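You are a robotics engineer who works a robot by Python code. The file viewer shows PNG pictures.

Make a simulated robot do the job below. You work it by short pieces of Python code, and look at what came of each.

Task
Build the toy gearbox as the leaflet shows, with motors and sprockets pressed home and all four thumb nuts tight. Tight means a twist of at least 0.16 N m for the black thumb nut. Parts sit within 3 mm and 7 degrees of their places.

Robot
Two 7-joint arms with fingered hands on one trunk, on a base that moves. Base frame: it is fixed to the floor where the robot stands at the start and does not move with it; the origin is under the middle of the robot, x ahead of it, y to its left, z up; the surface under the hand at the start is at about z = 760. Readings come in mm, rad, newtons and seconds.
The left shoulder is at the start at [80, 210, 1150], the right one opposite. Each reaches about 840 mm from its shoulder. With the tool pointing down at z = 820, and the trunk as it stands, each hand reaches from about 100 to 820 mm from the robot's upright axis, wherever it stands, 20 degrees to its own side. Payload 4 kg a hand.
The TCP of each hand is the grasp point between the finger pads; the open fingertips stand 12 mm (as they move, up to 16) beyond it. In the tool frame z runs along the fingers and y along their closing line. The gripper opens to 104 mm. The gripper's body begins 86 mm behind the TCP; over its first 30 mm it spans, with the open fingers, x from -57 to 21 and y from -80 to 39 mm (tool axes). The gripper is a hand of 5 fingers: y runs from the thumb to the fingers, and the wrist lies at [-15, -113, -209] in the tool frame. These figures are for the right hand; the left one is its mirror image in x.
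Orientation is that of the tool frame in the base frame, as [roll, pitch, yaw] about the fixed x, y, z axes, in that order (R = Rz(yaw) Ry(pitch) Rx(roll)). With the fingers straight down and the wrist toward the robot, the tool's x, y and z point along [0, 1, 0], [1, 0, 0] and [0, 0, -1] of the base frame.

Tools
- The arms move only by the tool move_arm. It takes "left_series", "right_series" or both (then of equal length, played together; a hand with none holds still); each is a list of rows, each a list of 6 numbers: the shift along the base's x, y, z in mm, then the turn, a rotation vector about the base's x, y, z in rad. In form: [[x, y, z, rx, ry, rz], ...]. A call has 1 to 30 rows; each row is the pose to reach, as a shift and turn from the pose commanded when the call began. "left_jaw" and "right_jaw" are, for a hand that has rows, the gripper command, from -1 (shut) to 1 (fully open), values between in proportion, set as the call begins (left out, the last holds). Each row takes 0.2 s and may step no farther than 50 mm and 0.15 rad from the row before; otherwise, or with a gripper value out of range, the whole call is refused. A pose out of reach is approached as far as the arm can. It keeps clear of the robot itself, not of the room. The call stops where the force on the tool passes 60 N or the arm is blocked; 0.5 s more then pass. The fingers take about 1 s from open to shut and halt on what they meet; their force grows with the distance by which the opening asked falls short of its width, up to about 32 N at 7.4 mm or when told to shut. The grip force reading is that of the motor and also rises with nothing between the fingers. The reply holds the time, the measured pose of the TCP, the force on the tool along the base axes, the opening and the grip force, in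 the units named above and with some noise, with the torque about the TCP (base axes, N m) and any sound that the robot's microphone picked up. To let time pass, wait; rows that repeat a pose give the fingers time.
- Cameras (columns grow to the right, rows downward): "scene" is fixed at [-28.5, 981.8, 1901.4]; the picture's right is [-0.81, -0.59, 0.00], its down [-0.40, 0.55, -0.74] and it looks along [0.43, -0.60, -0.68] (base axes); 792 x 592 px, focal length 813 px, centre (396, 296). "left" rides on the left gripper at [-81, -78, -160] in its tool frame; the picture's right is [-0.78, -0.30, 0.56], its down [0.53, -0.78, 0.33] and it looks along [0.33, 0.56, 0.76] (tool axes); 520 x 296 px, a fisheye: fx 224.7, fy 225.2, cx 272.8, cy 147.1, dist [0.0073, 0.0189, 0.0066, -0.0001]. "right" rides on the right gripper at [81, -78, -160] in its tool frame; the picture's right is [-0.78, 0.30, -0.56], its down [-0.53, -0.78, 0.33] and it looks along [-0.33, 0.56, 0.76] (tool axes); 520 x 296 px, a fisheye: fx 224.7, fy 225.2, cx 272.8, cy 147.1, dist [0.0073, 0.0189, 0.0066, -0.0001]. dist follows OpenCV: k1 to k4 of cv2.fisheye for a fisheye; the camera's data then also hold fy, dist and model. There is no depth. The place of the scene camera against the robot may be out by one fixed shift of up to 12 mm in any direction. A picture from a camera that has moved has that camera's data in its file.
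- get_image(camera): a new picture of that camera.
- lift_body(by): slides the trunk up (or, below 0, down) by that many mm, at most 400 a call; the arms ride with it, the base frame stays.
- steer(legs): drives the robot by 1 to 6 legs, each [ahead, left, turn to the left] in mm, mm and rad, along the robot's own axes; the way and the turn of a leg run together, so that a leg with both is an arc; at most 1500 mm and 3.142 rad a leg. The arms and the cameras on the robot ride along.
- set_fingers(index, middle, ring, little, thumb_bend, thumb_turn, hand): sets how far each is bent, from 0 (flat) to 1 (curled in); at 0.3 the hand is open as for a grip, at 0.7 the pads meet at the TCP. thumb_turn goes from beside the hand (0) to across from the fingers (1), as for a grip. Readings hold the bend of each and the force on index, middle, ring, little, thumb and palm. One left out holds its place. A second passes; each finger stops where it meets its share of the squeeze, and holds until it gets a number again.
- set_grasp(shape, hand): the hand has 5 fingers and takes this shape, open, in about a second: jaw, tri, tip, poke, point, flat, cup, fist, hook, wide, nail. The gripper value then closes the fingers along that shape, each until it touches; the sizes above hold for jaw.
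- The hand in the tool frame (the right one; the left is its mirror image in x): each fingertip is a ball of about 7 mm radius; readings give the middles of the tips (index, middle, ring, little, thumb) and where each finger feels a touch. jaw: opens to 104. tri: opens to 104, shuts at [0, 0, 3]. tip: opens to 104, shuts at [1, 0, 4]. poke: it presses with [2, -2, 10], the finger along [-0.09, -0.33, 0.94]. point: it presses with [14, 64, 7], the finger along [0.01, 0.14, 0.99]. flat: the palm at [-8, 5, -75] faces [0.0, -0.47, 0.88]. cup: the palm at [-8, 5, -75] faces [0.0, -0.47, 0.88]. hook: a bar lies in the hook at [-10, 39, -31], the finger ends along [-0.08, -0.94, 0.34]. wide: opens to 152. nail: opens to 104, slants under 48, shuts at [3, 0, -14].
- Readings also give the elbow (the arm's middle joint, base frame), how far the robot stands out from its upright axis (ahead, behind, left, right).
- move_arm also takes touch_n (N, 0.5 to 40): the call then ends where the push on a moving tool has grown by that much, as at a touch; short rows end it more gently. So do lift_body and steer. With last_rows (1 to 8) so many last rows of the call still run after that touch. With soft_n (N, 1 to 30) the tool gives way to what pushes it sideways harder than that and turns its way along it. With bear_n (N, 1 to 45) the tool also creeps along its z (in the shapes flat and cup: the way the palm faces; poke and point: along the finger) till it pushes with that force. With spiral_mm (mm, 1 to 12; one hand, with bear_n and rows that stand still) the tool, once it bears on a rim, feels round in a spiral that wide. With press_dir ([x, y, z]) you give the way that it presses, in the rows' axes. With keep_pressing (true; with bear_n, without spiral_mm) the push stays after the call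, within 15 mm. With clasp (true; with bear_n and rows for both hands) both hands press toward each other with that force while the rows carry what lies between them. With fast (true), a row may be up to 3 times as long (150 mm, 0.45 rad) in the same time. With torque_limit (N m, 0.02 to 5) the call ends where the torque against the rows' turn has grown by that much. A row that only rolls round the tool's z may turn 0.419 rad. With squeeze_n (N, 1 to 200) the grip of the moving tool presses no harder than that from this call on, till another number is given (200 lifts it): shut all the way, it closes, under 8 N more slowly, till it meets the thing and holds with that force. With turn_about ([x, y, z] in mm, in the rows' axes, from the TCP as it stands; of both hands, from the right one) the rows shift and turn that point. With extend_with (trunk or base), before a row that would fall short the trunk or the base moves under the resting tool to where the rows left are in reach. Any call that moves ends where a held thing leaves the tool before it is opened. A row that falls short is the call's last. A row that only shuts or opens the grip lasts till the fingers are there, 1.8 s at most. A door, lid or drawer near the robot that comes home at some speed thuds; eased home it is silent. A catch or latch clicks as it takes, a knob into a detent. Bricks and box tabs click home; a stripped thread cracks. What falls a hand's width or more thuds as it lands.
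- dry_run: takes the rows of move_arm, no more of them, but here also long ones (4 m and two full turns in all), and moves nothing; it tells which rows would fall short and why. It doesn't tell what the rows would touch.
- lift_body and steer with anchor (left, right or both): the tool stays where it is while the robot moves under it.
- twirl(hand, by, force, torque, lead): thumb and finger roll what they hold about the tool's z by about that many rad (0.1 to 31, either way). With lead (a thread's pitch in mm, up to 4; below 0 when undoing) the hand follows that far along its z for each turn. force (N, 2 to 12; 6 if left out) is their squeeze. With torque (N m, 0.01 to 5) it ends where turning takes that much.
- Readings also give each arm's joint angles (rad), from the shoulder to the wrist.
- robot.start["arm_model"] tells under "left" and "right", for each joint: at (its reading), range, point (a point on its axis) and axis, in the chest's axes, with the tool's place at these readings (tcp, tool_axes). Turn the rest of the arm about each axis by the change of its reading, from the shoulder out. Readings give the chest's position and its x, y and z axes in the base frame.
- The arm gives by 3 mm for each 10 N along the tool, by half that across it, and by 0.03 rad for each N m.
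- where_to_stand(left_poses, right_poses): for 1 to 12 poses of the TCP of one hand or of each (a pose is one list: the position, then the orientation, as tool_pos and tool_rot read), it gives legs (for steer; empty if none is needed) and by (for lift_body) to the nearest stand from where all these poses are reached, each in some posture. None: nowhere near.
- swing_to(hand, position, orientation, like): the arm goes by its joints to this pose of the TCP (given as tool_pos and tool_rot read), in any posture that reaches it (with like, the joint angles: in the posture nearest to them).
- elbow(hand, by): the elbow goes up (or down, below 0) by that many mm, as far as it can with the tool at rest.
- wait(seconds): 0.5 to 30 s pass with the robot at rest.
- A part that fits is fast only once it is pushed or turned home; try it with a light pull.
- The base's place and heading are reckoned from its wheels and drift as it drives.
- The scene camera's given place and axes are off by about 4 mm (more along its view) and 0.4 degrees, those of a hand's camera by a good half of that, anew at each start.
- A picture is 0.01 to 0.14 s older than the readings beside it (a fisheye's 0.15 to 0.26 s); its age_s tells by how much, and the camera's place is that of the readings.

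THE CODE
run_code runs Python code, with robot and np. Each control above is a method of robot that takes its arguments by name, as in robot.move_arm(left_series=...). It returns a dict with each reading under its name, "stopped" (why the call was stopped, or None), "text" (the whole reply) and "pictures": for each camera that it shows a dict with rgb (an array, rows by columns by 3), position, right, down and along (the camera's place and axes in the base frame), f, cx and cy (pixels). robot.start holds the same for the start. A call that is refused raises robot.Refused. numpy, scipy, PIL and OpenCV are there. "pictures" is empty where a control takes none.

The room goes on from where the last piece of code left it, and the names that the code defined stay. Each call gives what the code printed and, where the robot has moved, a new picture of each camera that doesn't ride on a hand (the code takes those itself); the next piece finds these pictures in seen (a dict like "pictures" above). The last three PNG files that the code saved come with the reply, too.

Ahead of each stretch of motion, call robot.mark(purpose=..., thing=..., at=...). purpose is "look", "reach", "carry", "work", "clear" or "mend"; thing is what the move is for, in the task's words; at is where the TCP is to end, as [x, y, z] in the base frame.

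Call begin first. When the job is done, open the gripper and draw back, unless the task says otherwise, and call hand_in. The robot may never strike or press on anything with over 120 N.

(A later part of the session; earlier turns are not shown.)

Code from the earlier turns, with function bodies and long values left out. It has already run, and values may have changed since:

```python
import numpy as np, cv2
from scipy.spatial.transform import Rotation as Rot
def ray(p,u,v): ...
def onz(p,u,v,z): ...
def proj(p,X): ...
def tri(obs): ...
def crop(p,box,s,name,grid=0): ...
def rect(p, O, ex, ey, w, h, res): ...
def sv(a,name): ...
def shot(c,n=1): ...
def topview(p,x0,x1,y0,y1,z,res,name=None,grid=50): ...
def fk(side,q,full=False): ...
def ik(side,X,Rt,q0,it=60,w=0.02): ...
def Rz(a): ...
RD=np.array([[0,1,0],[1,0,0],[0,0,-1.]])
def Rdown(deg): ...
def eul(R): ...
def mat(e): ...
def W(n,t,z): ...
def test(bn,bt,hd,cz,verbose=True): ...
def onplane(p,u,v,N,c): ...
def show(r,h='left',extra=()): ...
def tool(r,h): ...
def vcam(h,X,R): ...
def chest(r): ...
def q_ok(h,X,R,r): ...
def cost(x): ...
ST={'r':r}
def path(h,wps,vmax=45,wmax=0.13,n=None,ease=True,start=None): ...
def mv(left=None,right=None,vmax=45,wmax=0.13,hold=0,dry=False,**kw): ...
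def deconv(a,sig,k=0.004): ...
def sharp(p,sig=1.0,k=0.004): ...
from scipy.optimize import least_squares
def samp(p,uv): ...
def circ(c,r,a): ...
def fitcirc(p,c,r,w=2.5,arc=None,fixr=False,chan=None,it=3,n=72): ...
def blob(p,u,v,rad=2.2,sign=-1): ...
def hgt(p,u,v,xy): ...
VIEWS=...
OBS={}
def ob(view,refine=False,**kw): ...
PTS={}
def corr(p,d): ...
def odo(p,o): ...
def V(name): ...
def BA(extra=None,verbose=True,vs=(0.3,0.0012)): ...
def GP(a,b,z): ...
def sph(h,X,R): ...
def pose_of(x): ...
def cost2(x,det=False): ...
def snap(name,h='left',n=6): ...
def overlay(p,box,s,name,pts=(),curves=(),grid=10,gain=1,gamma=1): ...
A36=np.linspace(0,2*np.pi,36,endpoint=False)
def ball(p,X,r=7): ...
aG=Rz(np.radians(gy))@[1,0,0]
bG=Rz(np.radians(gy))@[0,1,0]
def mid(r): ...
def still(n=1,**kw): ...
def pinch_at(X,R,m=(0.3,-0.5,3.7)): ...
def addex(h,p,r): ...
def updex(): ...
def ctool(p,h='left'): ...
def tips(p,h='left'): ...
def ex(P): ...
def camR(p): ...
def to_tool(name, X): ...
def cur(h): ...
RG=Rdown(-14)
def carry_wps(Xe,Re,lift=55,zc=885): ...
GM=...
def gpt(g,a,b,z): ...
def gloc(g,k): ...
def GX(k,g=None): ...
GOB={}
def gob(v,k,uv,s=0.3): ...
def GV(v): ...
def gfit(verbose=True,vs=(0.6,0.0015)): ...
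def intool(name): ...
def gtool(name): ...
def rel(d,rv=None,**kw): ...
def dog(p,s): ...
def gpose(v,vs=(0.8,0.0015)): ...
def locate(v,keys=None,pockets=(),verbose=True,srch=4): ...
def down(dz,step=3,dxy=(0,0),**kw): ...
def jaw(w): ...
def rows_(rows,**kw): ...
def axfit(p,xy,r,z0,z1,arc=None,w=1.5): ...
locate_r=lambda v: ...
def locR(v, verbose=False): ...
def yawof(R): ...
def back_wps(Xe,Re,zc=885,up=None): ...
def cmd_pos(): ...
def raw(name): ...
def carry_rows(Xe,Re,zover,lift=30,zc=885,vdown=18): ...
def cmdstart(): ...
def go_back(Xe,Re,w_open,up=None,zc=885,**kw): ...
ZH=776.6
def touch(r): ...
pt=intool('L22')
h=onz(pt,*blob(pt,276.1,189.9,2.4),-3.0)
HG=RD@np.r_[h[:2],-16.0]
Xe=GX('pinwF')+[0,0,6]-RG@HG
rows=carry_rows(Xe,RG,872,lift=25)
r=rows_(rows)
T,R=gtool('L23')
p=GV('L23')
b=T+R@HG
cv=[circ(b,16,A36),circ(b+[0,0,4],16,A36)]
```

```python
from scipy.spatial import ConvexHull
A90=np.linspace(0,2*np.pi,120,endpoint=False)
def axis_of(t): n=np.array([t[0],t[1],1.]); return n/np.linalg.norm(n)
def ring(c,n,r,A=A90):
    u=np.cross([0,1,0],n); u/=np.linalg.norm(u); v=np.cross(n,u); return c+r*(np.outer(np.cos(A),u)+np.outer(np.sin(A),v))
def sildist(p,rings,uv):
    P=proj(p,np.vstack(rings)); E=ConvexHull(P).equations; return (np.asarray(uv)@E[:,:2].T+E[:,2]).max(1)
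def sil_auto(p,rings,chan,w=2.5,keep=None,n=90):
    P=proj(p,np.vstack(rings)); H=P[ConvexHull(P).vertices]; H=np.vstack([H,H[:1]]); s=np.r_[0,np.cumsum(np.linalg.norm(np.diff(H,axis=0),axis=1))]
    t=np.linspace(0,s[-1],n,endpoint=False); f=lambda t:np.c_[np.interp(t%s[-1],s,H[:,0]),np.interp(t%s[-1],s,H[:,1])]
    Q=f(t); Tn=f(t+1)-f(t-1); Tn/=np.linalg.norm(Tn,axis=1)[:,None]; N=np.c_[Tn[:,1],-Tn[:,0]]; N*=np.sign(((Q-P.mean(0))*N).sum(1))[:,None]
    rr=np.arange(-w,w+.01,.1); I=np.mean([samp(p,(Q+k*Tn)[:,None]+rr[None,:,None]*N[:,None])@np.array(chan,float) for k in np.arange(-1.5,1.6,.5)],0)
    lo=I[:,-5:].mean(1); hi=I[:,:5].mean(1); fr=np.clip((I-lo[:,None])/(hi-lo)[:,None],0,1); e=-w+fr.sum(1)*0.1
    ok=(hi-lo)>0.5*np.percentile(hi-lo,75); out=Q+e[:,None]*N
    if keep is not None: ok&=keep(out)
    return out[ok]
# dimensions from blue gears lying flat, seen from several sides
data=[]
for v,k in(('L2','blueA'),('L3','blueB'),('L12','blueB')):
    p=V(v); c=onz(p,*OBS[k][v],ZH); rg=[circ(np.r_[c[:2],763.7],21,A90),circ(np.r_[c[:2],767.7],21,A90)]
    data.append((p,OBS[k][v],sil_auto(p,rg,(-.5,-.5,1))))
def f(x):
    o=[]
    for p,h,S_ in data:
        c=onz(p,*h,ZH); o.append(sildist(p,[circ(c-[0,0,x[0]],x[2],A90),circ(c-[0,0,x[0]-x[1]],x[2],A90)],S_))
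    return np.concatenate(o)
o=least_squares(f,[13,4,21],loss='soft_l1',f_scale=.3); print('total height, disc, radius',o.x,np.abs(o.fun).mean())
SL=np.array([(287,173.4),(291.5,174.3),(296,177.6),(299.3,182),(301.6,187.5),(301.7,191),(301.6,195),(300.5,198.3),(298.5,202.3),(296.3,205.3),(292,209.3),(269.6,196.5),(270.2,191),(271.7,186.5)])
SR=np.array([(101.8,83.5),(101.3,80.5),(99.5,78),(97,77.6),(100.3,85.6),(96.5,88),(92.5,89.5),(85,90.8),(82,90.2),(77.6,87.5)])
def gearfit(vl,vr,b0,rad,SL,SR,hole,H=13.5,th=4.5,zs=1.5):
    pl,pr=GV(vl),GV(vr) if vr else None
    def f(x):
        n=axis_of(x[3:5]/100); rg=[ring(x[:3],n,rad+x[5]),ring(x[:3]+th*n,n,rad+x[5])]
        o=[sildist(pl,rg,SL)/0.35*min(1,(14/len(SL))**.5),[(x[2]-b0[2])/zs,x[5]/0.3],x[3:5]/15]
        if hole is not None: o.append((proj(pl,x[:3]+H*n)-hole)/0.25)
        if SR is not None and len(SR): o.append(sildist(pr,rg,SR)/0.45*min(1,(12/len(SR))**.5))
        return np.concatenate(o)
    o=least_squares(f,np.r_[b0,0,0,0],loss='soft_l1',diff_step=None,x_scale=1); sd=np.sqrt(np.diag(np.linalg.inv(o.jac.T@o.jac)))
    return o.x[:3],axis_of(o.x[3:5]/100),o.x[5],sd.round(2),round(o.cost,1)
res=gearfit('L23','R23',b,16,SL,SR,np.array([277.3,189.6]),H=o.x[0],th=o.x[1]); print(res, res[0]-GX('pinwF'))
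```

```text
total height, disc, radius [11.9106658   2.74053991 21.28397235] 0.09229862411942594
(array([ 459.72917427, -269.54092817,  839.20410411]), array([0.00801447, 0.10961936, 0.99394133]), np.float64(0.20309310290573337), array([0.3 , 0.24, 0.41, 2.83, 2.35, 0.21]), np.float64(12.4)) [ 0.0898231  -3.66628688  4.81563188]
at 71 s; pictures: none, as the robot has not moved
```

```python
def rot_to_z(n,f=1.0):
    ax=np.cross(n,[0,0,1]); s=np.linalg.norm(ax); return Rot.from_rotvec(f*ax/max(s,1e-9)*np.arcsin(s)).as_matrix()
def align(v,b,n,tgt,f=1.0,**kw):
    T,R=gtool(v); Q=rot_to_z(n,f); Tn=tgt+Q@(T-b); d=Tn-T; rv=Rot.from_matrix(Q).as_rotvec()
    k=max(1,int(np.ceil(max(np.linalg.norm(rv)/0.06,np.linalg.norm(d)/6))))
    print('align',d.round(2),rv.round(3))
    return rows_([np.r_[d,rv]*(i+1)/k for i in range(k)],**kw)
b1,n1,_,sd,c=gearfit('L23','R23',b,16,SL,SR,np.array([277.3,189.6]),H=12,th=3); print(b1-GX('pinwF'),n1,sd,c)
T,R=gtool('L23'); HG=R.T@(b1-T); NG=R.T@n1; print(HG,NG)
r=align('L23',b1,n1,GX('pinwF')+[0,0,2.5]); show(r,extra=('fingertips',))
def look(vn,keys=None,nl=16,nr=24):
    snap('L'+vn,n=nl); snap('R'+vn,'right',nr); locate('L'+vn,keys); locR('R'+vn); return gtool('L'+vn)
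T,R=look('24'); b=T+R@HG; n=R@NG; print(b-GX('pinwF'),n)
cv=[ring(b,n,16.2,A36),ring(b+3*n,n,16.2,A36)]
overlay(GV('L24'),(255,160,325,230),13,'a.png',curves=cv,pts=[GX('pinwF'),b+12*n],grid=5)
overlay(sharp(GV('R24'),1.0,0.004),(62,60,117,115),17,'b.png',curves=cv,pts=[GX('pinwF')],grid=5)
```

```text
[ 0.07539266 -3.6753983   4.67799607] [0.01745006 0.11071964 0.99369847] [0.3  0.23 0.4  2.79 2.34 0.21] 11.9
[-2.65368806 -3.11049663 14.39675264] [ 0.10682227 -0.00680427 -0.99425485]
align [-0.33  2.07 -1.99] [ 0.111 -0.017  0.   ]
stopped: None t 71.3
  tool_pos [462.2, -265.0, 853.0];  tool_rot [-3.133, -0.108, 1.329];  force [0.2, 0.4, 0.8];  wrist_torque [-0.02, -0.01, 0.01];  gripper_width 8.4;  grip_force 14.1;  finger forces [11.2, 0.0, 0.1, 0.0, 11.1, 0.0];  elbow [454.2, 37.0, 1041.3];  fingertips [[-4.2, 11.0, 3.1], [8.5, -1.1, -58.7], [24.3, -3.9, -65.6], [37.4, -6.0, -69.9], [1.6, -14.3, 2.7]];
  >> left joints allow a turn about the tool's z of: [2.443, -0.349]
L24 delta [ 0.05 -0.79  0.43] [ 1.5  2.1 -2.9] {'scrNL': [0.9, -0.1], 'scrNR': [0.7, -0.1], 'postNR': [-0.0, 0.3], 'postFR': [-0.3, -0.2], 'postNL': [0.1, -0.1], 'pinyN': [-0.4, 0.2], 'pinbN': [-0.2, 0.1], 'pinrN': [-0.4, 0.4], 'pinrF': [-0.2, 0.2]}
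[-0.36512513 -0.89254249  4.06840969] [-0.00169901  0.00314537  0.99999361]
at 71 s; pictures: scene, a.png, b.png
```

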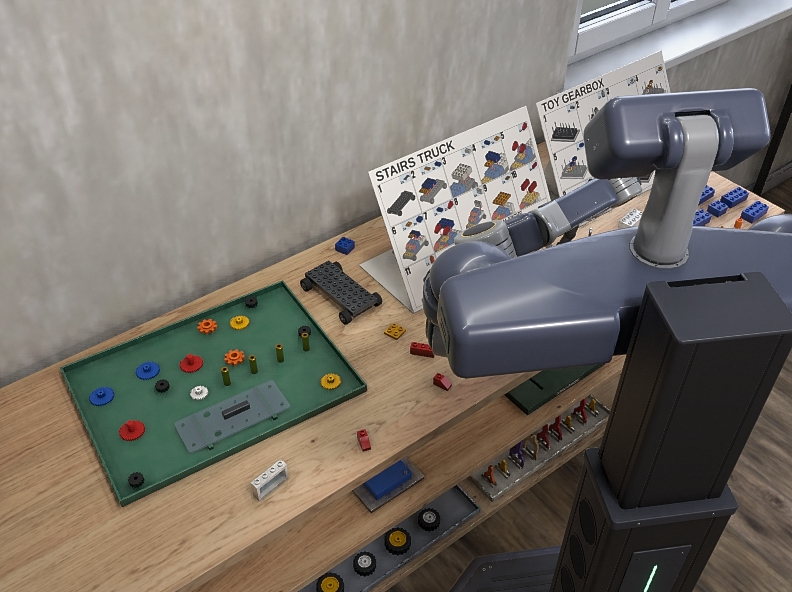

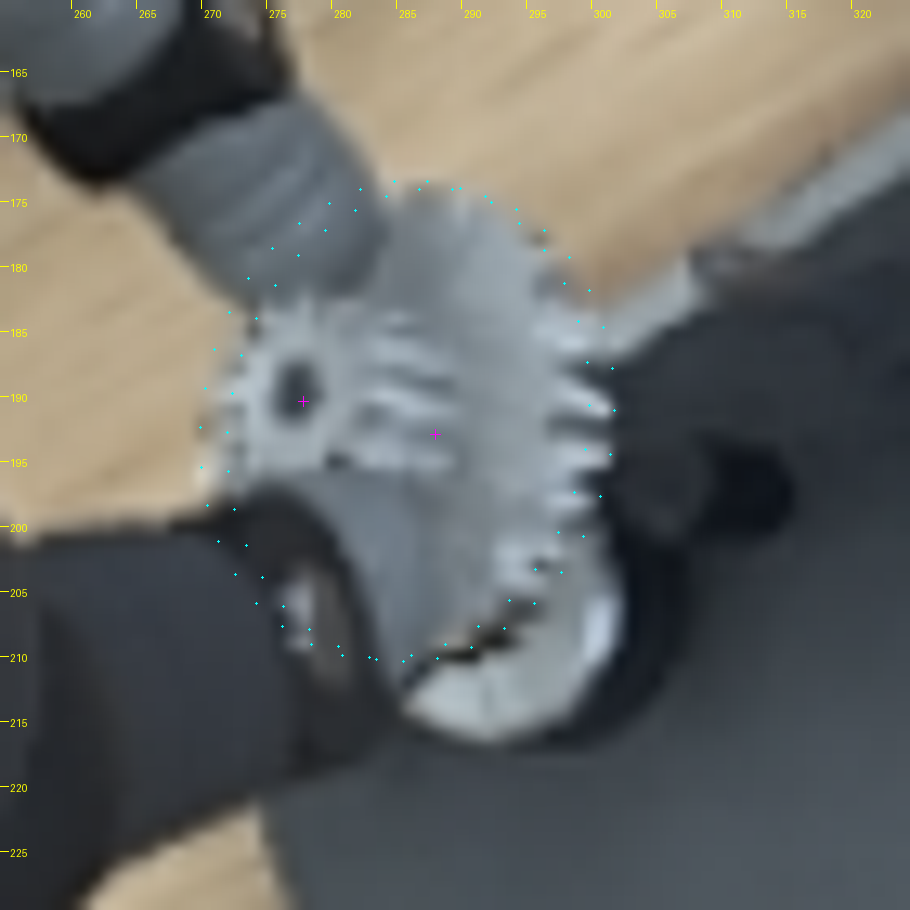

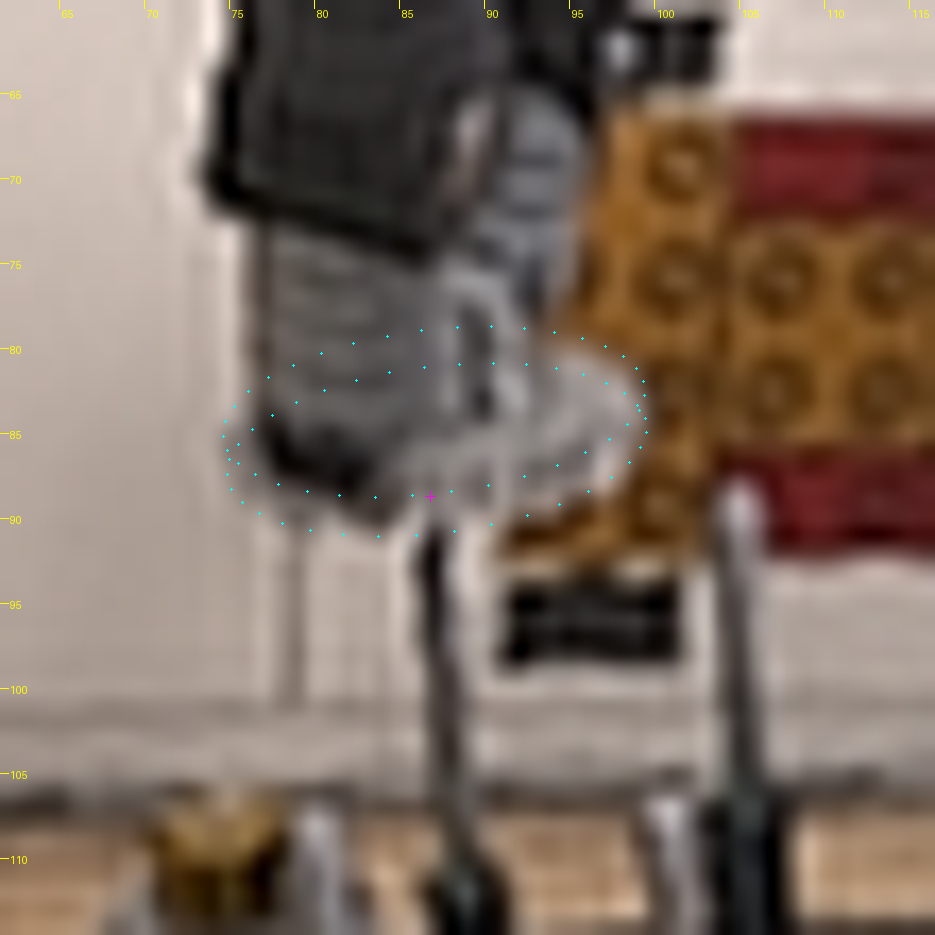

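```python
old=L24
T,R=look('24'); print(L24['position']-old['position'],L24['along']-old['along'],L24['age_s'])
for v in list(GOB):
    if v[0]=='L':
        for k in list(GOB[v]):
            if np.linalg.norm(proj(GV(v),GX(k))-GOB[v][k][0])>1.1: del GOB[v][k]
gfit(); locR('R24')
T,R=gtool('L24'); b=T+R@HG; n=R@NG; print(b-GX('pinwF'),n)
```

```text
L24 delta [ 0.04 -0.79  0.42] [ 1.5  2.1 -2.8] {'scrNL': [0.9, -0.1], 'scrNR': [0.7, -0.1], 'postNR': [-0.0, 0.3], 'postFR': [-0.3, -0.1], 'postNL': [0.1, -0.1], 'pinyN': [-0.4, 0.2], 'pinbN': [-0.2, 0.1], 'pinrN': [-0.4, 0.3], 'pinrF': [-0.2, 0.2]}
[0. 0. 0.] [0. 0. 0.] 0.208
cost 65.9 {'x': (425.96, 0.26), 'y': (-297.31, 0.21), 'yaw': (-13.81, 0.03), 'h': (24.96, 0.08), 'bp': (83.62, 0.23), 'bm': (58.87, 0.21), 'bw': (38.71, 0.21), 'by': (14.86, 0.12), 'bb': (-11.97, 0.1), 'br': (-38.82, 0.14), 'zs': (769.19, 0.6), 'zb': (789.12, 0.59), 'zpin': (834.7, 0.47), 'zred': (832.79, 0.46), 'zpost': (840.13, 0.43), 'sa': (47.27, 0.14), 'sb': (99.57, 0.27), 'so': (0.13, 0.09)}
S0 [0.  0.  0.1] [0.1 0.  0.4] []
L1 [0.1 0.4 0. ] [-0.6  0.   1.3] []
R0 [-0.3 -0.3  0.1] [ 1.  -0.8  0.7] []
R1 [ 0.   0.7 -0.6] [-1.5  0.1 -0.2] []
R3 [-1.3 -0.4  0.1] [ 1.1  0.3 -0.5] []
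L6 [ 0.6  0.3 -0.8] [0.2 0.8 0.1] []
L7 [-0.9 -0.6 -0.9] [-0.6 -0.1  0.5] [('pinwF', [-1.0, 0.0])]
L8 [-0.9  0.3 -0.7] [-1.3 -0.6  0.1] []
L9 [-0.5 -0.3  0.4] [ 1.3 -0.7  1.2] [('pocN', [0.1, -0.7])]
L10 [ 0.9 -0.4 -0.3] [ 0.5  1.  -0.2] []
L11 [0.1 0.8 0.3] [-1.3 -0.9  0.9] []
L16 [ 0.8 -0.2 -0.1] [ 0.2  1.  -0.3] []
L17 [-0.2 -0.5  0.7] [ 0.5 -0.3 -0.8] []
L18 [0.3 0.6 0.5] [-0.9  0.   0.4] []
L23 [0.  0.2 0.6] [-0.3 -1.   0.1] []
L24 [-0.2 -0.6 -0.1] [ 1.6  2.  -2.5] [('scrNL', [0.8, -0.1]), ('scrNR', [0.7, -0.1])]
[-0.47083414 -0.94604363  4.22761779] [-0.00175873  0.00290837  0.99999422]
at 71 s; pictures: none, as the robot has not moved
```

```python
def rest(s=0.5): ST['r']=robot.wait(seconds=s); return ST['r']
r=rest(); T,R=look('24'); b=T+R@HG; n=R@NG; print(b-GX('pinwF'),n)
p=GV('L24'); print(blob(p,277.3,189.6,2.6),proj(p,b+12*n))
cv=[ring(b,n,16.2,A36),ring(b+3*n,n,16.2,A36)]
overlay(sharp(GV('R24'),1.0,0.004),(62,60,117,115),14,'b.png',curves=cv,pts=[GX('pinwF')],grid=5)
```

```text
L24 delta [-0.71 -0.07  0.29] [-0.9  0.5 -0.5] {'scrNL': [0.1, 0.1], 'scrNR': [0.0, 0.1], 'postNR': [-0.0, -0.2], 'postFR': [-0.2, -0.3], 'postNL': [-0.0, -0.2], 'pinyN': [-0.1, -0.1], 'pinbN': [-0.0, -0.0], 'pinrN': [0.0, -0.2], 'pinrF': [-0.6, 0.8]}
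[-0.44355715  0.4528476   4.17437078] [-1.11126276e-03  7.36039479e-04  9.99999112e-01]
(np.float64(277.2812655336184), np.float64(190.32077928299856)) [277.83110163 190.40719805]
at 72 s; pictures: scene, b.png
```

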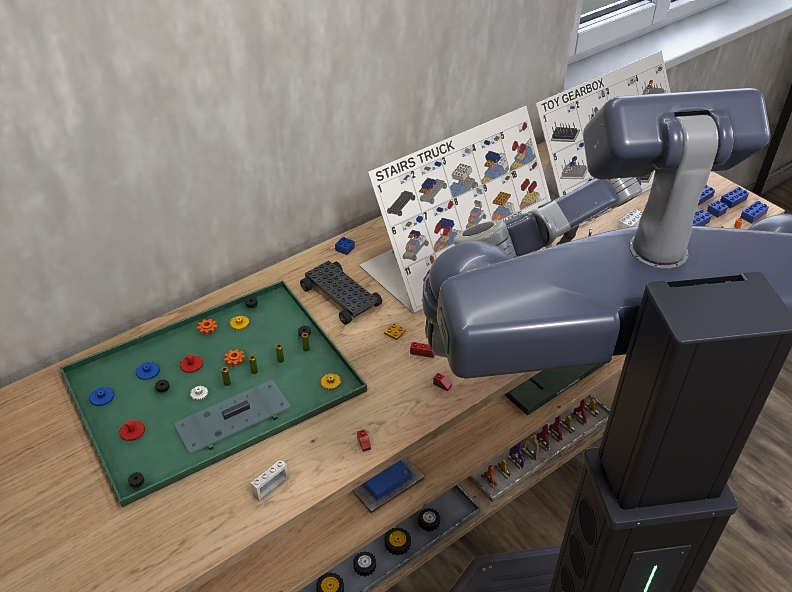

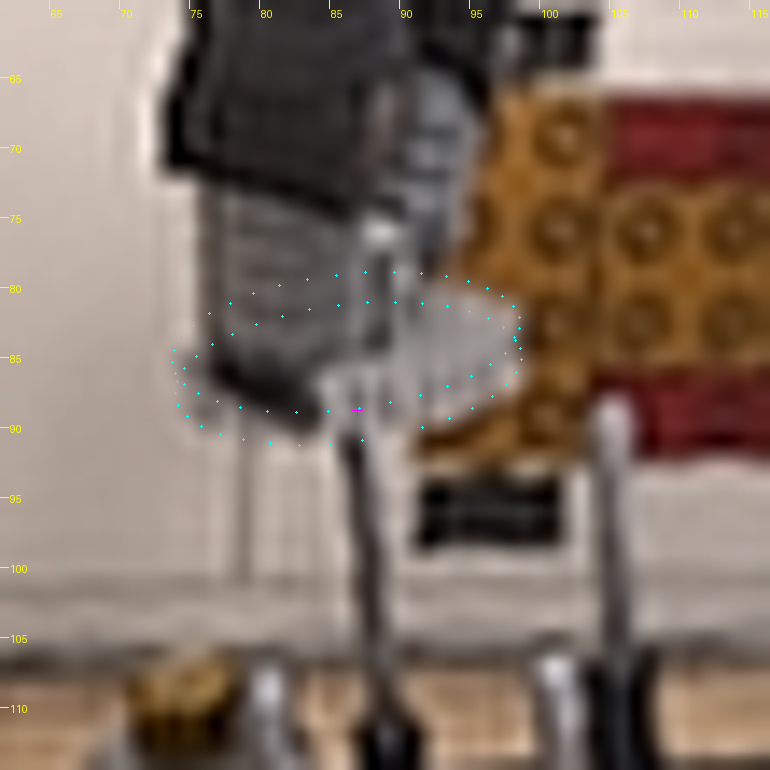

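```python
r=down(14,1.5,(0.4,-0.4),touch_n=2); show(r,extra=('fingertips',)); rest()
T,R=look('25'); b=T+R@HG; n=R@NG; print(b-GX('pinwF'),n)
cv=[ring(b,n,16.2,A36),ring(b+3*n,n,16.2,A36)]
overlay(GV('L25'),(255,160,325,230),11,'a.png',curves=cv,pts=[GX('pinwF'),b+12*n],grid=5)
overlay(sharp(GV('R25'),1.0,0.004),(62,65,117,120),14,'b.png',curves=cv,pts=[GX('pinwF')],grid=5)
```

```text
stopped: stopped in row 10 (left hand): the force on the tool changed by as much as was asked; the commanded pose now lies on the row's line, as far along as the tool got t 74.3
  tool_pos [461.9, -265.6, 842.4];  tool_rot [-3.132, -0.106, 1.327];  force [-0.4, 0.2, 0.0];  wrist_torque [-0.02, 0.01, 0.01];  gripper_width 8.0;  grip_force 14.1;  finger forces [11.2, 0.0, 0.0, 0.0, 12.0, 0.0];  elbow [450.9, 39.8, 1038.6];  fingertips [[-4.2, 11.0, 3.1], [8.5, -1.1, -58.7], [24.3, -3.9, -65.6], [37.4, -6.0, -69.9], [2.4, -13.9, 3.0]];
  >> left joints allow a turn about the tool's z of: [2.443, -0.349]
  >> stopped in row 10 (left hand): the force on the tool changed by as much as was asked; the commanded pose now lies on the row's line, as far along as the tool got
L25 delta [-0.81 -0.58  0.17] [ 0.7  0.2 -0.5] {'scrNL': [0.0, -0.1], 'scrNR': [0.1, -0.0], 'postNR': [0.1, -0.0], 'postFR': [-0.1, -0.1], 'pinyN': [0.0, -0.1], 'pinrN': [-0.1, 0.1], 'pinrF': [-0.4, 0.3]}
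[ 0.12667536 -0.55831418 -7.27193777] [1.69164398e-03 1.57137372e-04 9.99998557e-01]
at 75 s; pictures: scene, a.png, b.png
```

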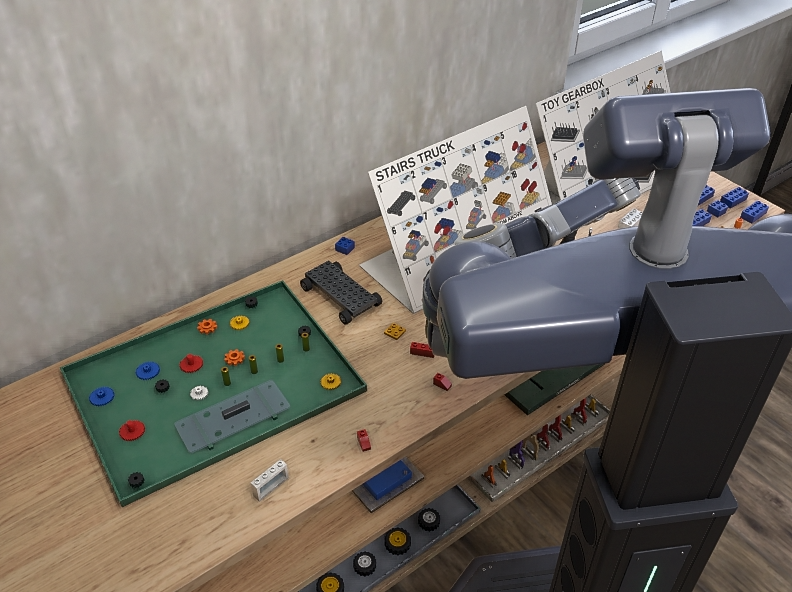

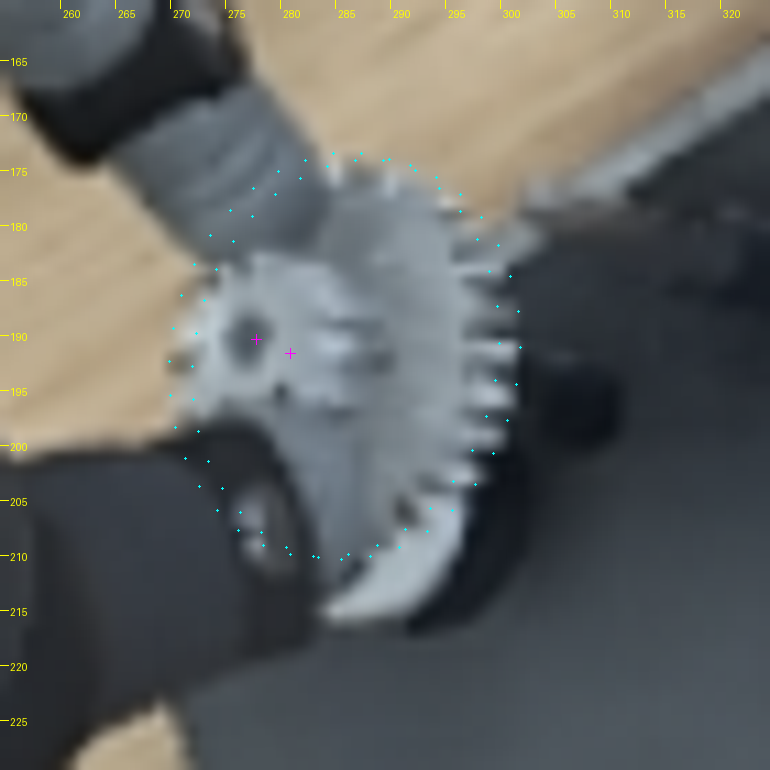

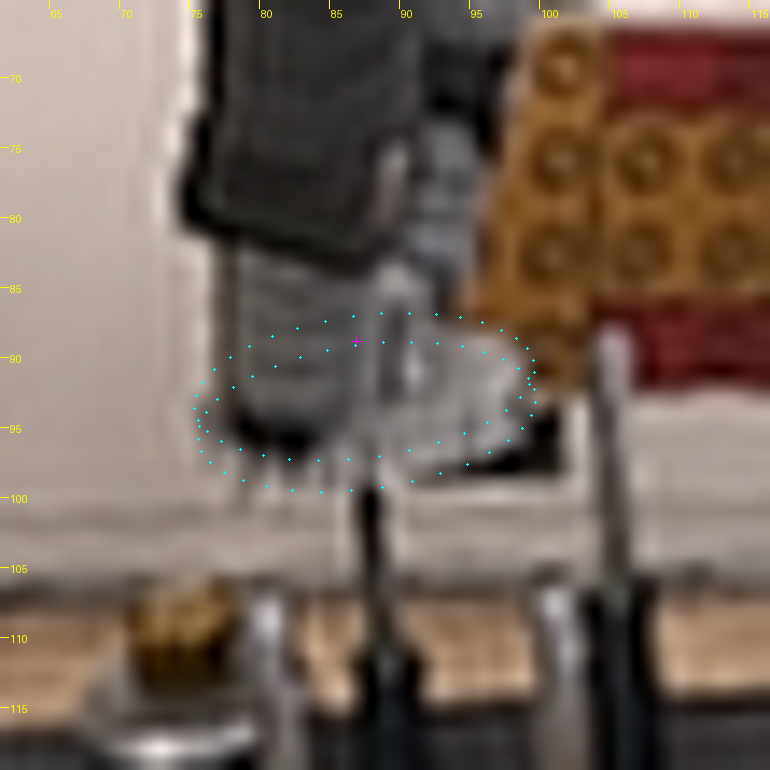

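```python
r=down(31,2.5,(0,0.4),touch_n=5); show(r,extra=('fingertips',)); print(touch(r)); rest()
T,R=look('26',['scrNL','scrNR','postNR','postFR','pinyN','pinbN','pinrN']); b=T+R@HG; n=R@NG; print(b-GX('pinwF'),b[2]-GM['zb'],n)
cv=[ring(b,n,16.2,A36),ring(b+3*n,n,16.2,A36)]
overlay(GV('L26'),(245,150,325,230),10,'a.png',curves=cv,pts=[GX('pinwF'),b+12*n],grid=5)
overlay(sharp(GV('R26'),1.0,0.004),(60,80,120,135),14,'b.png',curves=cv,pts=[GX('pinwF')],grid=5,gamma=0.8)
```

```text
stopped: stopped in row 13 (left hand): the force on the tool changed by as much as was asked; the commanded pose now lies on the row's line, as far along as the tool got t 77.9
  tool_pos [463.2, -265.9, 818.2];  tool_rot [-3.132, -0.106, 1.329];  force [-0.5, 0.7, -0.1];  wrist_torque [-0.02, 0.0, 0.0];  gripper_width 8.0;  grip_force 13.3;  finger forces [12.1, 0.0, 0.1, 0.0, 12.0, 0.1];  elbow [448.3, 41.6, 1029.4];  fingertips [[-4.1, 9.8, 4.4], [8.5, -1.1, -58.7], [24.3, -3.9, -65.6], [37.4, -6.0, -69.9], [2.4, -13.9, 3.0]];
  >> left joints allow a turn about the tool's z of: [2.269, -0.349]
  >> stopped in row 13 (left hand): the force on the tool changed by as much as was asked; the commanded pose now lies on the row's line, as far along as the tool got
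['left_touch: [[-1.2, 12.1, 12.4], -, -, -, [0.9, -16.6, 11.4]]']
L26 delta [-0.46  0.18 -0.44] [0.  0.1 0.7] {'scrNL': [0.0, 0.0], 'scrNR': [-0.0, 0.0], 'postNR': [0.1, 0.0], 'postFR': [0.1, -0.1], 'pinyN': [0.1, 0.0], 'pinbN': [-1.9, -0.7], 'pinrN': [-0.0, 0.1]}
[  0.40803415  -0.34370903 -30.87387138] 14.705692871294104 [8.70106768e-04 2.08193224e-04 9.99999600e-01]
at 78 s; pictures: scene, a.png, b.png
```

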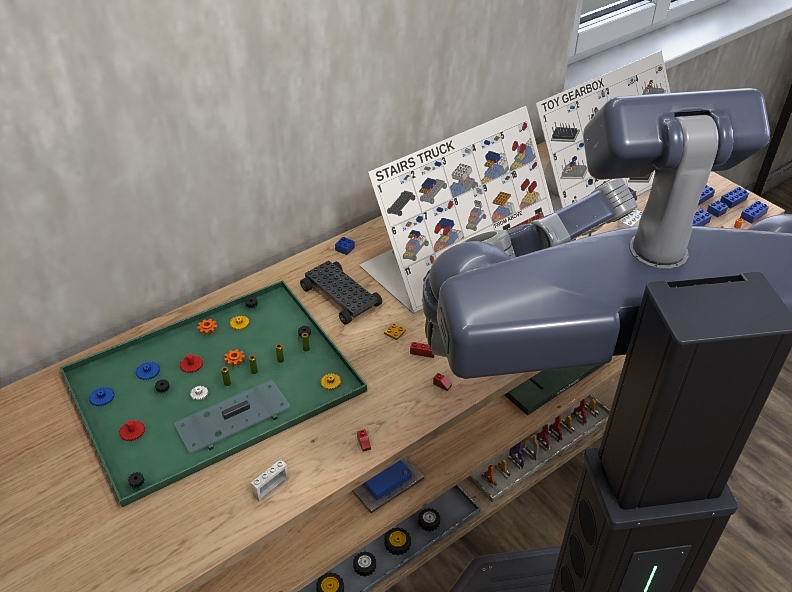

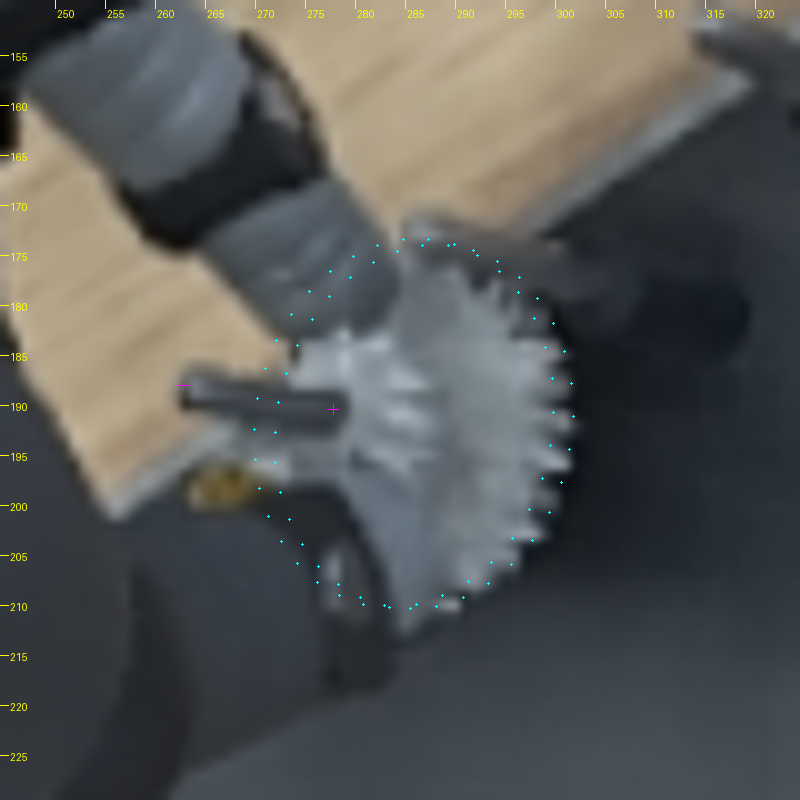

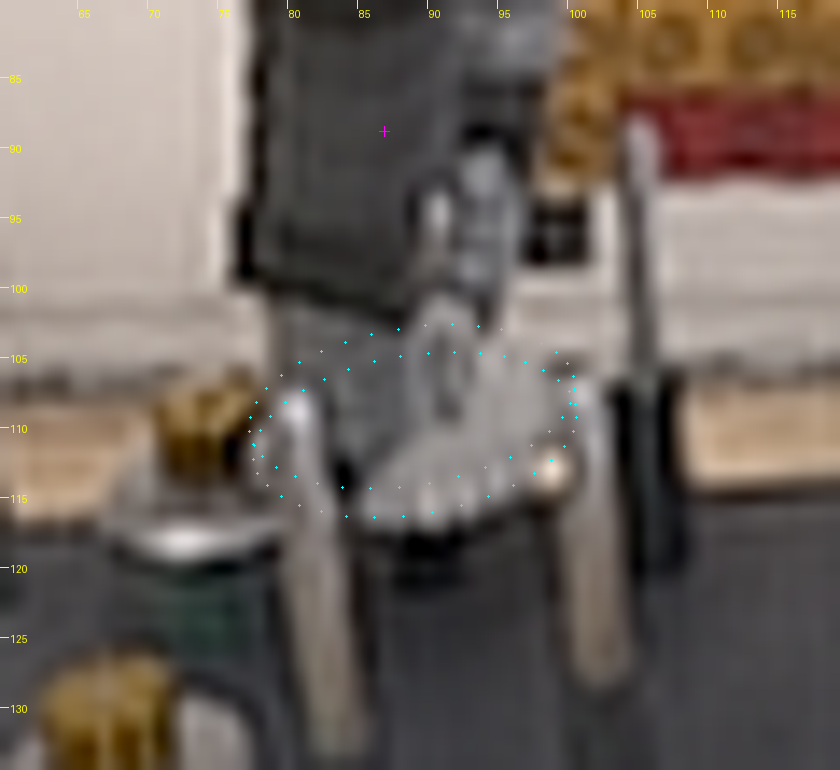

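```python
robot.mark(purpose='clear',thing='first white gear',at=[463,-266,862])
r=rows_([[0,0,-1.5]],left_jaw=jaw(22))
m=PTS['whiteB']; R=Rdown(4); Xe=pinch_at([m[0],m[1],798],R,m=(0,-0.6,3.7))
def go_back(Xe,Re,w_open,up=862,zc=885,Rcmd=None,**kw):
    X0,R0=cmdstart(); w=back_wps(Xe,Re,zc=zc,up=up); R0=R0 if Rcmd is None else Rcmd
    w=[(np.r_[X0[:2],X0[2]+0.6*(up-X0[2])],R0),(np.r_[X0[:2],up],R0)]+w[1:]
    rows=path('left',w,start=(X0,R0),vmax=46)
    k=int(np.argmax(rows[:,2]+X0[2]>up-1)); pre=[[0,0,z,0,0,0] for z in np.array([0.2,0.55,0.9])*(up-X0[2])]
    rows=np.vstack([pre,rows[k:]])
    t=robot.dry_run(left_series=rows.tolist())['text']
    if not t.startswith('every row'): print(t); raise RuntimeError('short')
    if kw.pop('dry',False): return (X0+rows[:,:3]).round()
    return rows_(rows,left_jaw=jaw(w_open),**kw)
print(go_back(Xe,R,22,dry=True))
```

```text
[[ 463. -266.  825.]
 [ 463. -266.  841.]
 [ 463. -266.  857.]
 [ 469. -250.  875.]
 [ 486. -209.  884.]
 [ 504. -169.  886.]
 [ 522. -128.  888.]
 [ 540.  -87.  889.]
 [ 559.  -47.  890.]
 [ 579.   -7.  890.]
 [ 599.   33.  890.]
 [ 622.   71.  889.]
 [ 645.  109.  888.]
 [ 670.  146.  886.]
 [ 695.  183.  883.]
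 [ 720.  220.  879.]
 [ 744.  257.  874.]
 [ 768.  294.  868.]
 [ 789.  330.  851.]
 [ 809.  362.  828.]
 [ 821.  384.  810.]
 [ 827.  393.  802.]]
at 80 s; pictures: scene
```

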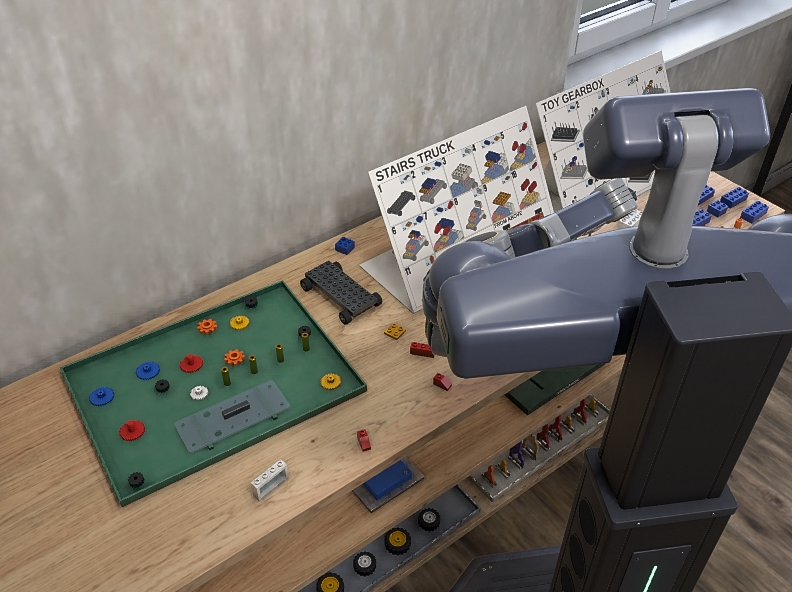

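```python
def back_wps(Xe,Re,zc=885,up=None):
    X,R=cur('left'); R=Rdown(yawof(R)); ye=yawof(Re); y0=yawof(R)
    zu=max(X[2]+20,862) if up is None else up
    w=[(np.r_[X[:2],zu],R)]
    w.append((np.r_[(X+70*bG+10*aG)[:2],max(zc,zu+10)],Rdown(0.8*y0+0.2*-25)))
    M=W(565,200,zc+5); w.append((M,Rdown(-25)))
    d=(Xe-M)[:2]; L=np.linalg.norm(d); d/=L
    w.append((np.r_[Xe[:2]-d*min(90,L*0.45),max(zc-12,Xe[2]+40)],Rdown(0.8*ye+0.2*-20)))
    w.append((np.r_[Xe[:2]-d*10,Xe[2]+30],Re))
    w.append((Xe,Re)); return w
robot.mark(purpose='reach',thing='second white gear',at=[round(m[0]),round(m[1]),779])
r=go_back(Xe,R,22); show(r); rest()
snap('L27',n=8); addex('left',L27,ST['r']); updex(); snap('R27','right',24); locR('R27')
p=raw('L27'); t=tips(L27); uv=blob(p,*proj(p,PTS['whiteB']),3); g=onz(p,*uv,ZH); print(uv,g,t[[0,4]].mean(0))
overlay(p,(235,140,345,250),7,'a.png',pts=[g],curves=[ball(p,t[0]),ball(p,t[4]),circ(np.r_[g[:2],767.6],16.2,A36)])
def gcv(k,z,rad): c=np.r_[GX(k)[:2],GM['zb']+z]; return [circ(c,rad,A36),circ(c+[0,0,3],rad,A36)]
overlay(sharp(GV('R27'),1.0,0.004),(55,85,115,145),15,'b.png',curves=gcv('pinwF',12,16.2),grid=5,gamma=0.8)
```

```text
stopped: None t 85.2
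  tool_pos [827.6, 392.8, 801.7];  tool_rot [-3.141, 0.001, 1.635];  force [0.8, 0.1, 0.5];  wrist_torque [-0.02, 0.01, 0.01];  gripper_width 22.6;  grip_force 0.0;  finger forces [0.0, 0.1, 0.0, 0.0, 0.0, 0.0];  elbow [435.4, 421.9, 894.4];
  >> left joints allow a turn about the tool's z of: [1.92, -2.443]
(np.float64(289.72137403155705), np.float64(192.7850388260382)) [827.36374366 393.69437149 776.6       ] [826.75489684 393.18981668 799.56506742]
at 86 s; pictures: scene, a.png, b.png
```

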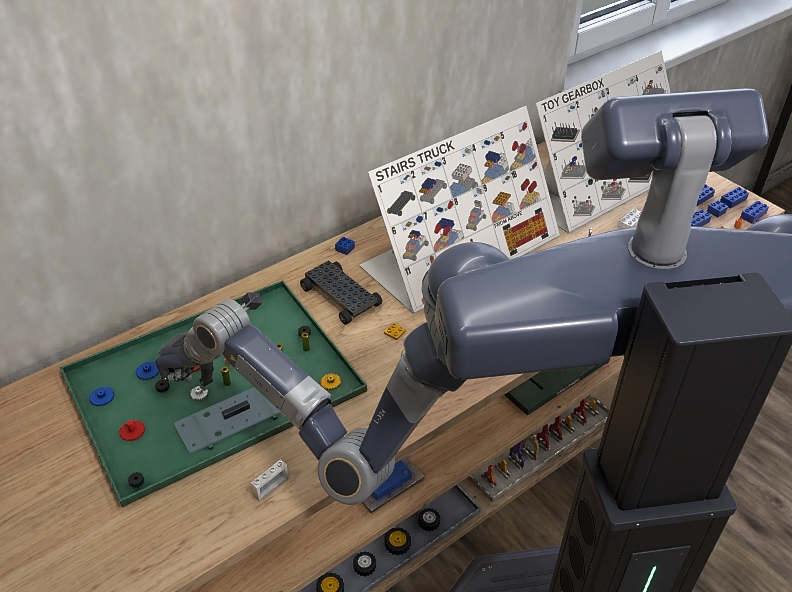

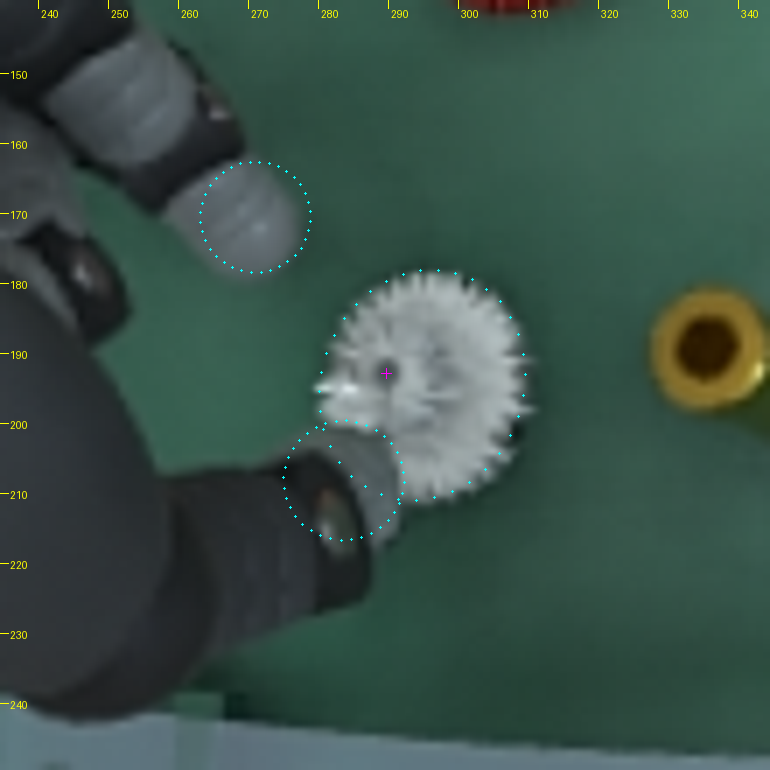

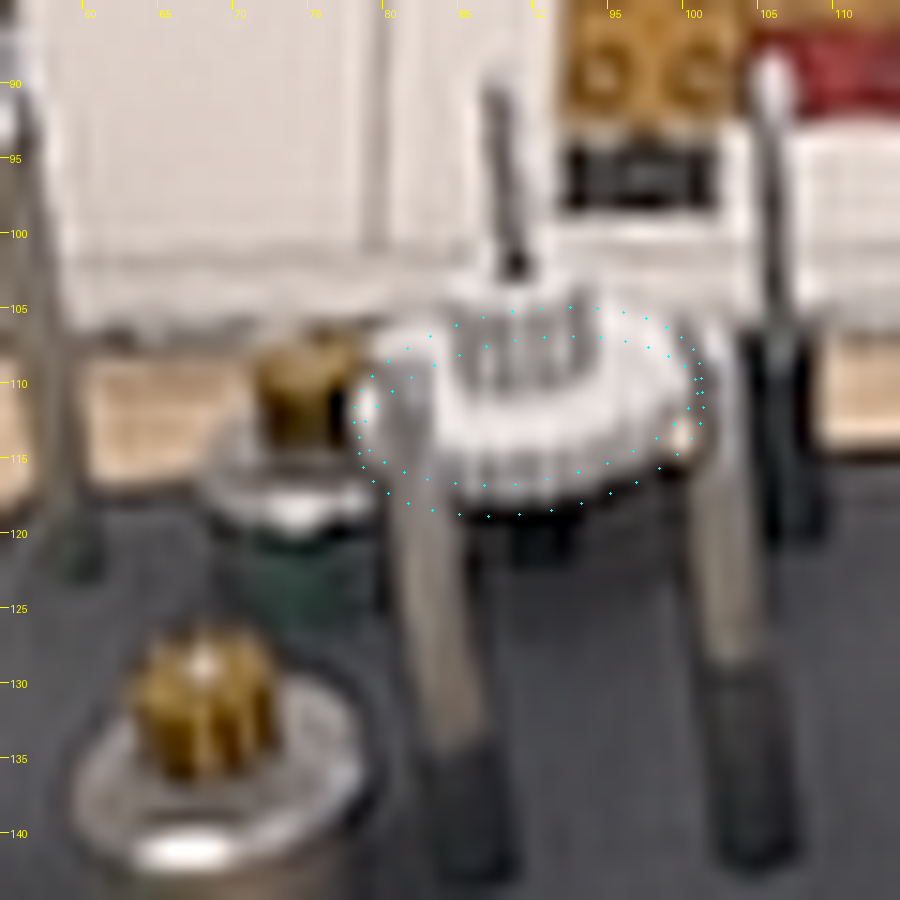

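```python
PM=np.array([0.0,-0.9,3.6])
def land(g,zc=775.0,tn=1.5,extra=4):
    X,R=cur('left'); d=pinch_at([g[0],g[1],zc+1.5],R,m=PM)-X
    return rows_([[d[0],d[1],d[2]*0.4],[d[0],d[1],d[2]*0.72],[d[0],d[1],d[2]*0.9]]+[[d[0],d[1],d[2]-k*0.9] for k in range(0,extra+2)],touch_n=tn)
def seehub(v,g,z=ZH,rad=2.8):
    p=raw(v); T,R=ctool(VIEWS[v][0]); uv=blob(p,*proj(p,g),rad); g2=onz(p,*uv,z); return g2,R.T@(g2-T)
r=land(g); show(r); print(touch(r))
snap('L28',n=10); g2,ht=seehub('L28',g); print(g2,ht)
p=raw('L28'); t=tips(L28)
overlay(p,(250,155,310,220),12,'a.png',pts=[g2],curves=[ball(p,t[0]),ball(p,t[4]),circ(np.r_[g2[:2],767.6],16.2,A36)],gamma=0.9)
```

```text
stopped: None t 87.9
  tool_pos [828.2, 391.5, 777.6];  tool_rot [-3.141, 0.001, 1.635];  force [0.1, -0.6, 0.9];  wrist_torque [0.0, 0.0, 0.0];  gripper_width 22.6;  grip_force 0.1;  finger forces [0.3, 0.1, 0.1, 0.0, 0.3, 0.1];  elbow [427.6, 414.5, 890.8];
  >> left joints allow a turn about the tool's z of: [1.92, -2.443]
['left_touch: [-, -, -, -, [-0.4, -16.2, 9.4]]']
[826.04239949 391.99944402 776.6       ] [ 0.15207412 -1.32720205  1.09620605]
at 88 s; pictures: scene, a.png
```

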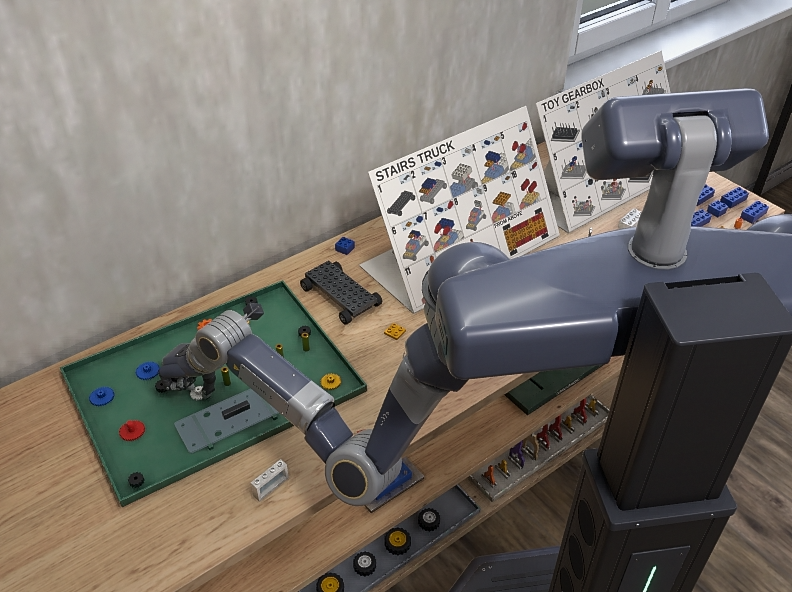

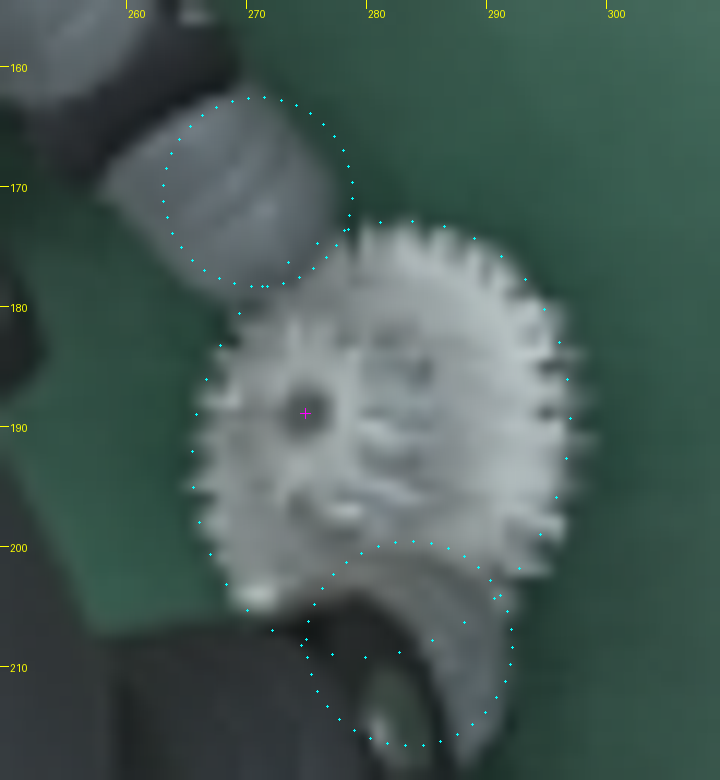

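```python
r=still(2,left_jaw=-1,squeeze_n=7); show(r,extra=('fingertips',)); print(touch(r))
snap('L29',n=10); g2,ht=seehub('L29',g2); print(g2,ht)
p=raw('L29'); t=tips(L29)
overlay(p,(250,155,310,220),12,'a.png',pts=[g2],curves=[circ(np.r_[g2[:2],767.6],16.2,A36)],gamma=0.9)
```

```text
stopped: None t 88.8
  tool_pos [827.9, 393.5, 777.6];  tool_rot [3.14, 0.001, 1.635];  force [-1.1, 0.0, 3.5];  wrist_torque [-0.01, 0.01, -0.01];  gripper_width 13.8;  grip_force 0.0;  finger forces [1.2, 0.0, 0.1, 0.0, 2.7, 0.1];  elbow [427.6, 414.5, 890.8];  fingertips [[0.3, 17.2, 4.0], [7.4, -4.8, -47.4], [24.7, -7.1, -55.5], [36.2, -7.6, -61.9], [-0.1, -12.4, 3.6]];
  >> left joints allow a turn about the tool's z of: [1.92, -2.443]
['left_touch: [[0.0, 16.7, 10.9], -, -, -, [0.0, -11.9, 9.3]]']
[828.63213262 393.70663833 776.6       ] [1.0000031  0.61550586 2.59192603]
at 89 s; pictures: scene, a.png
```

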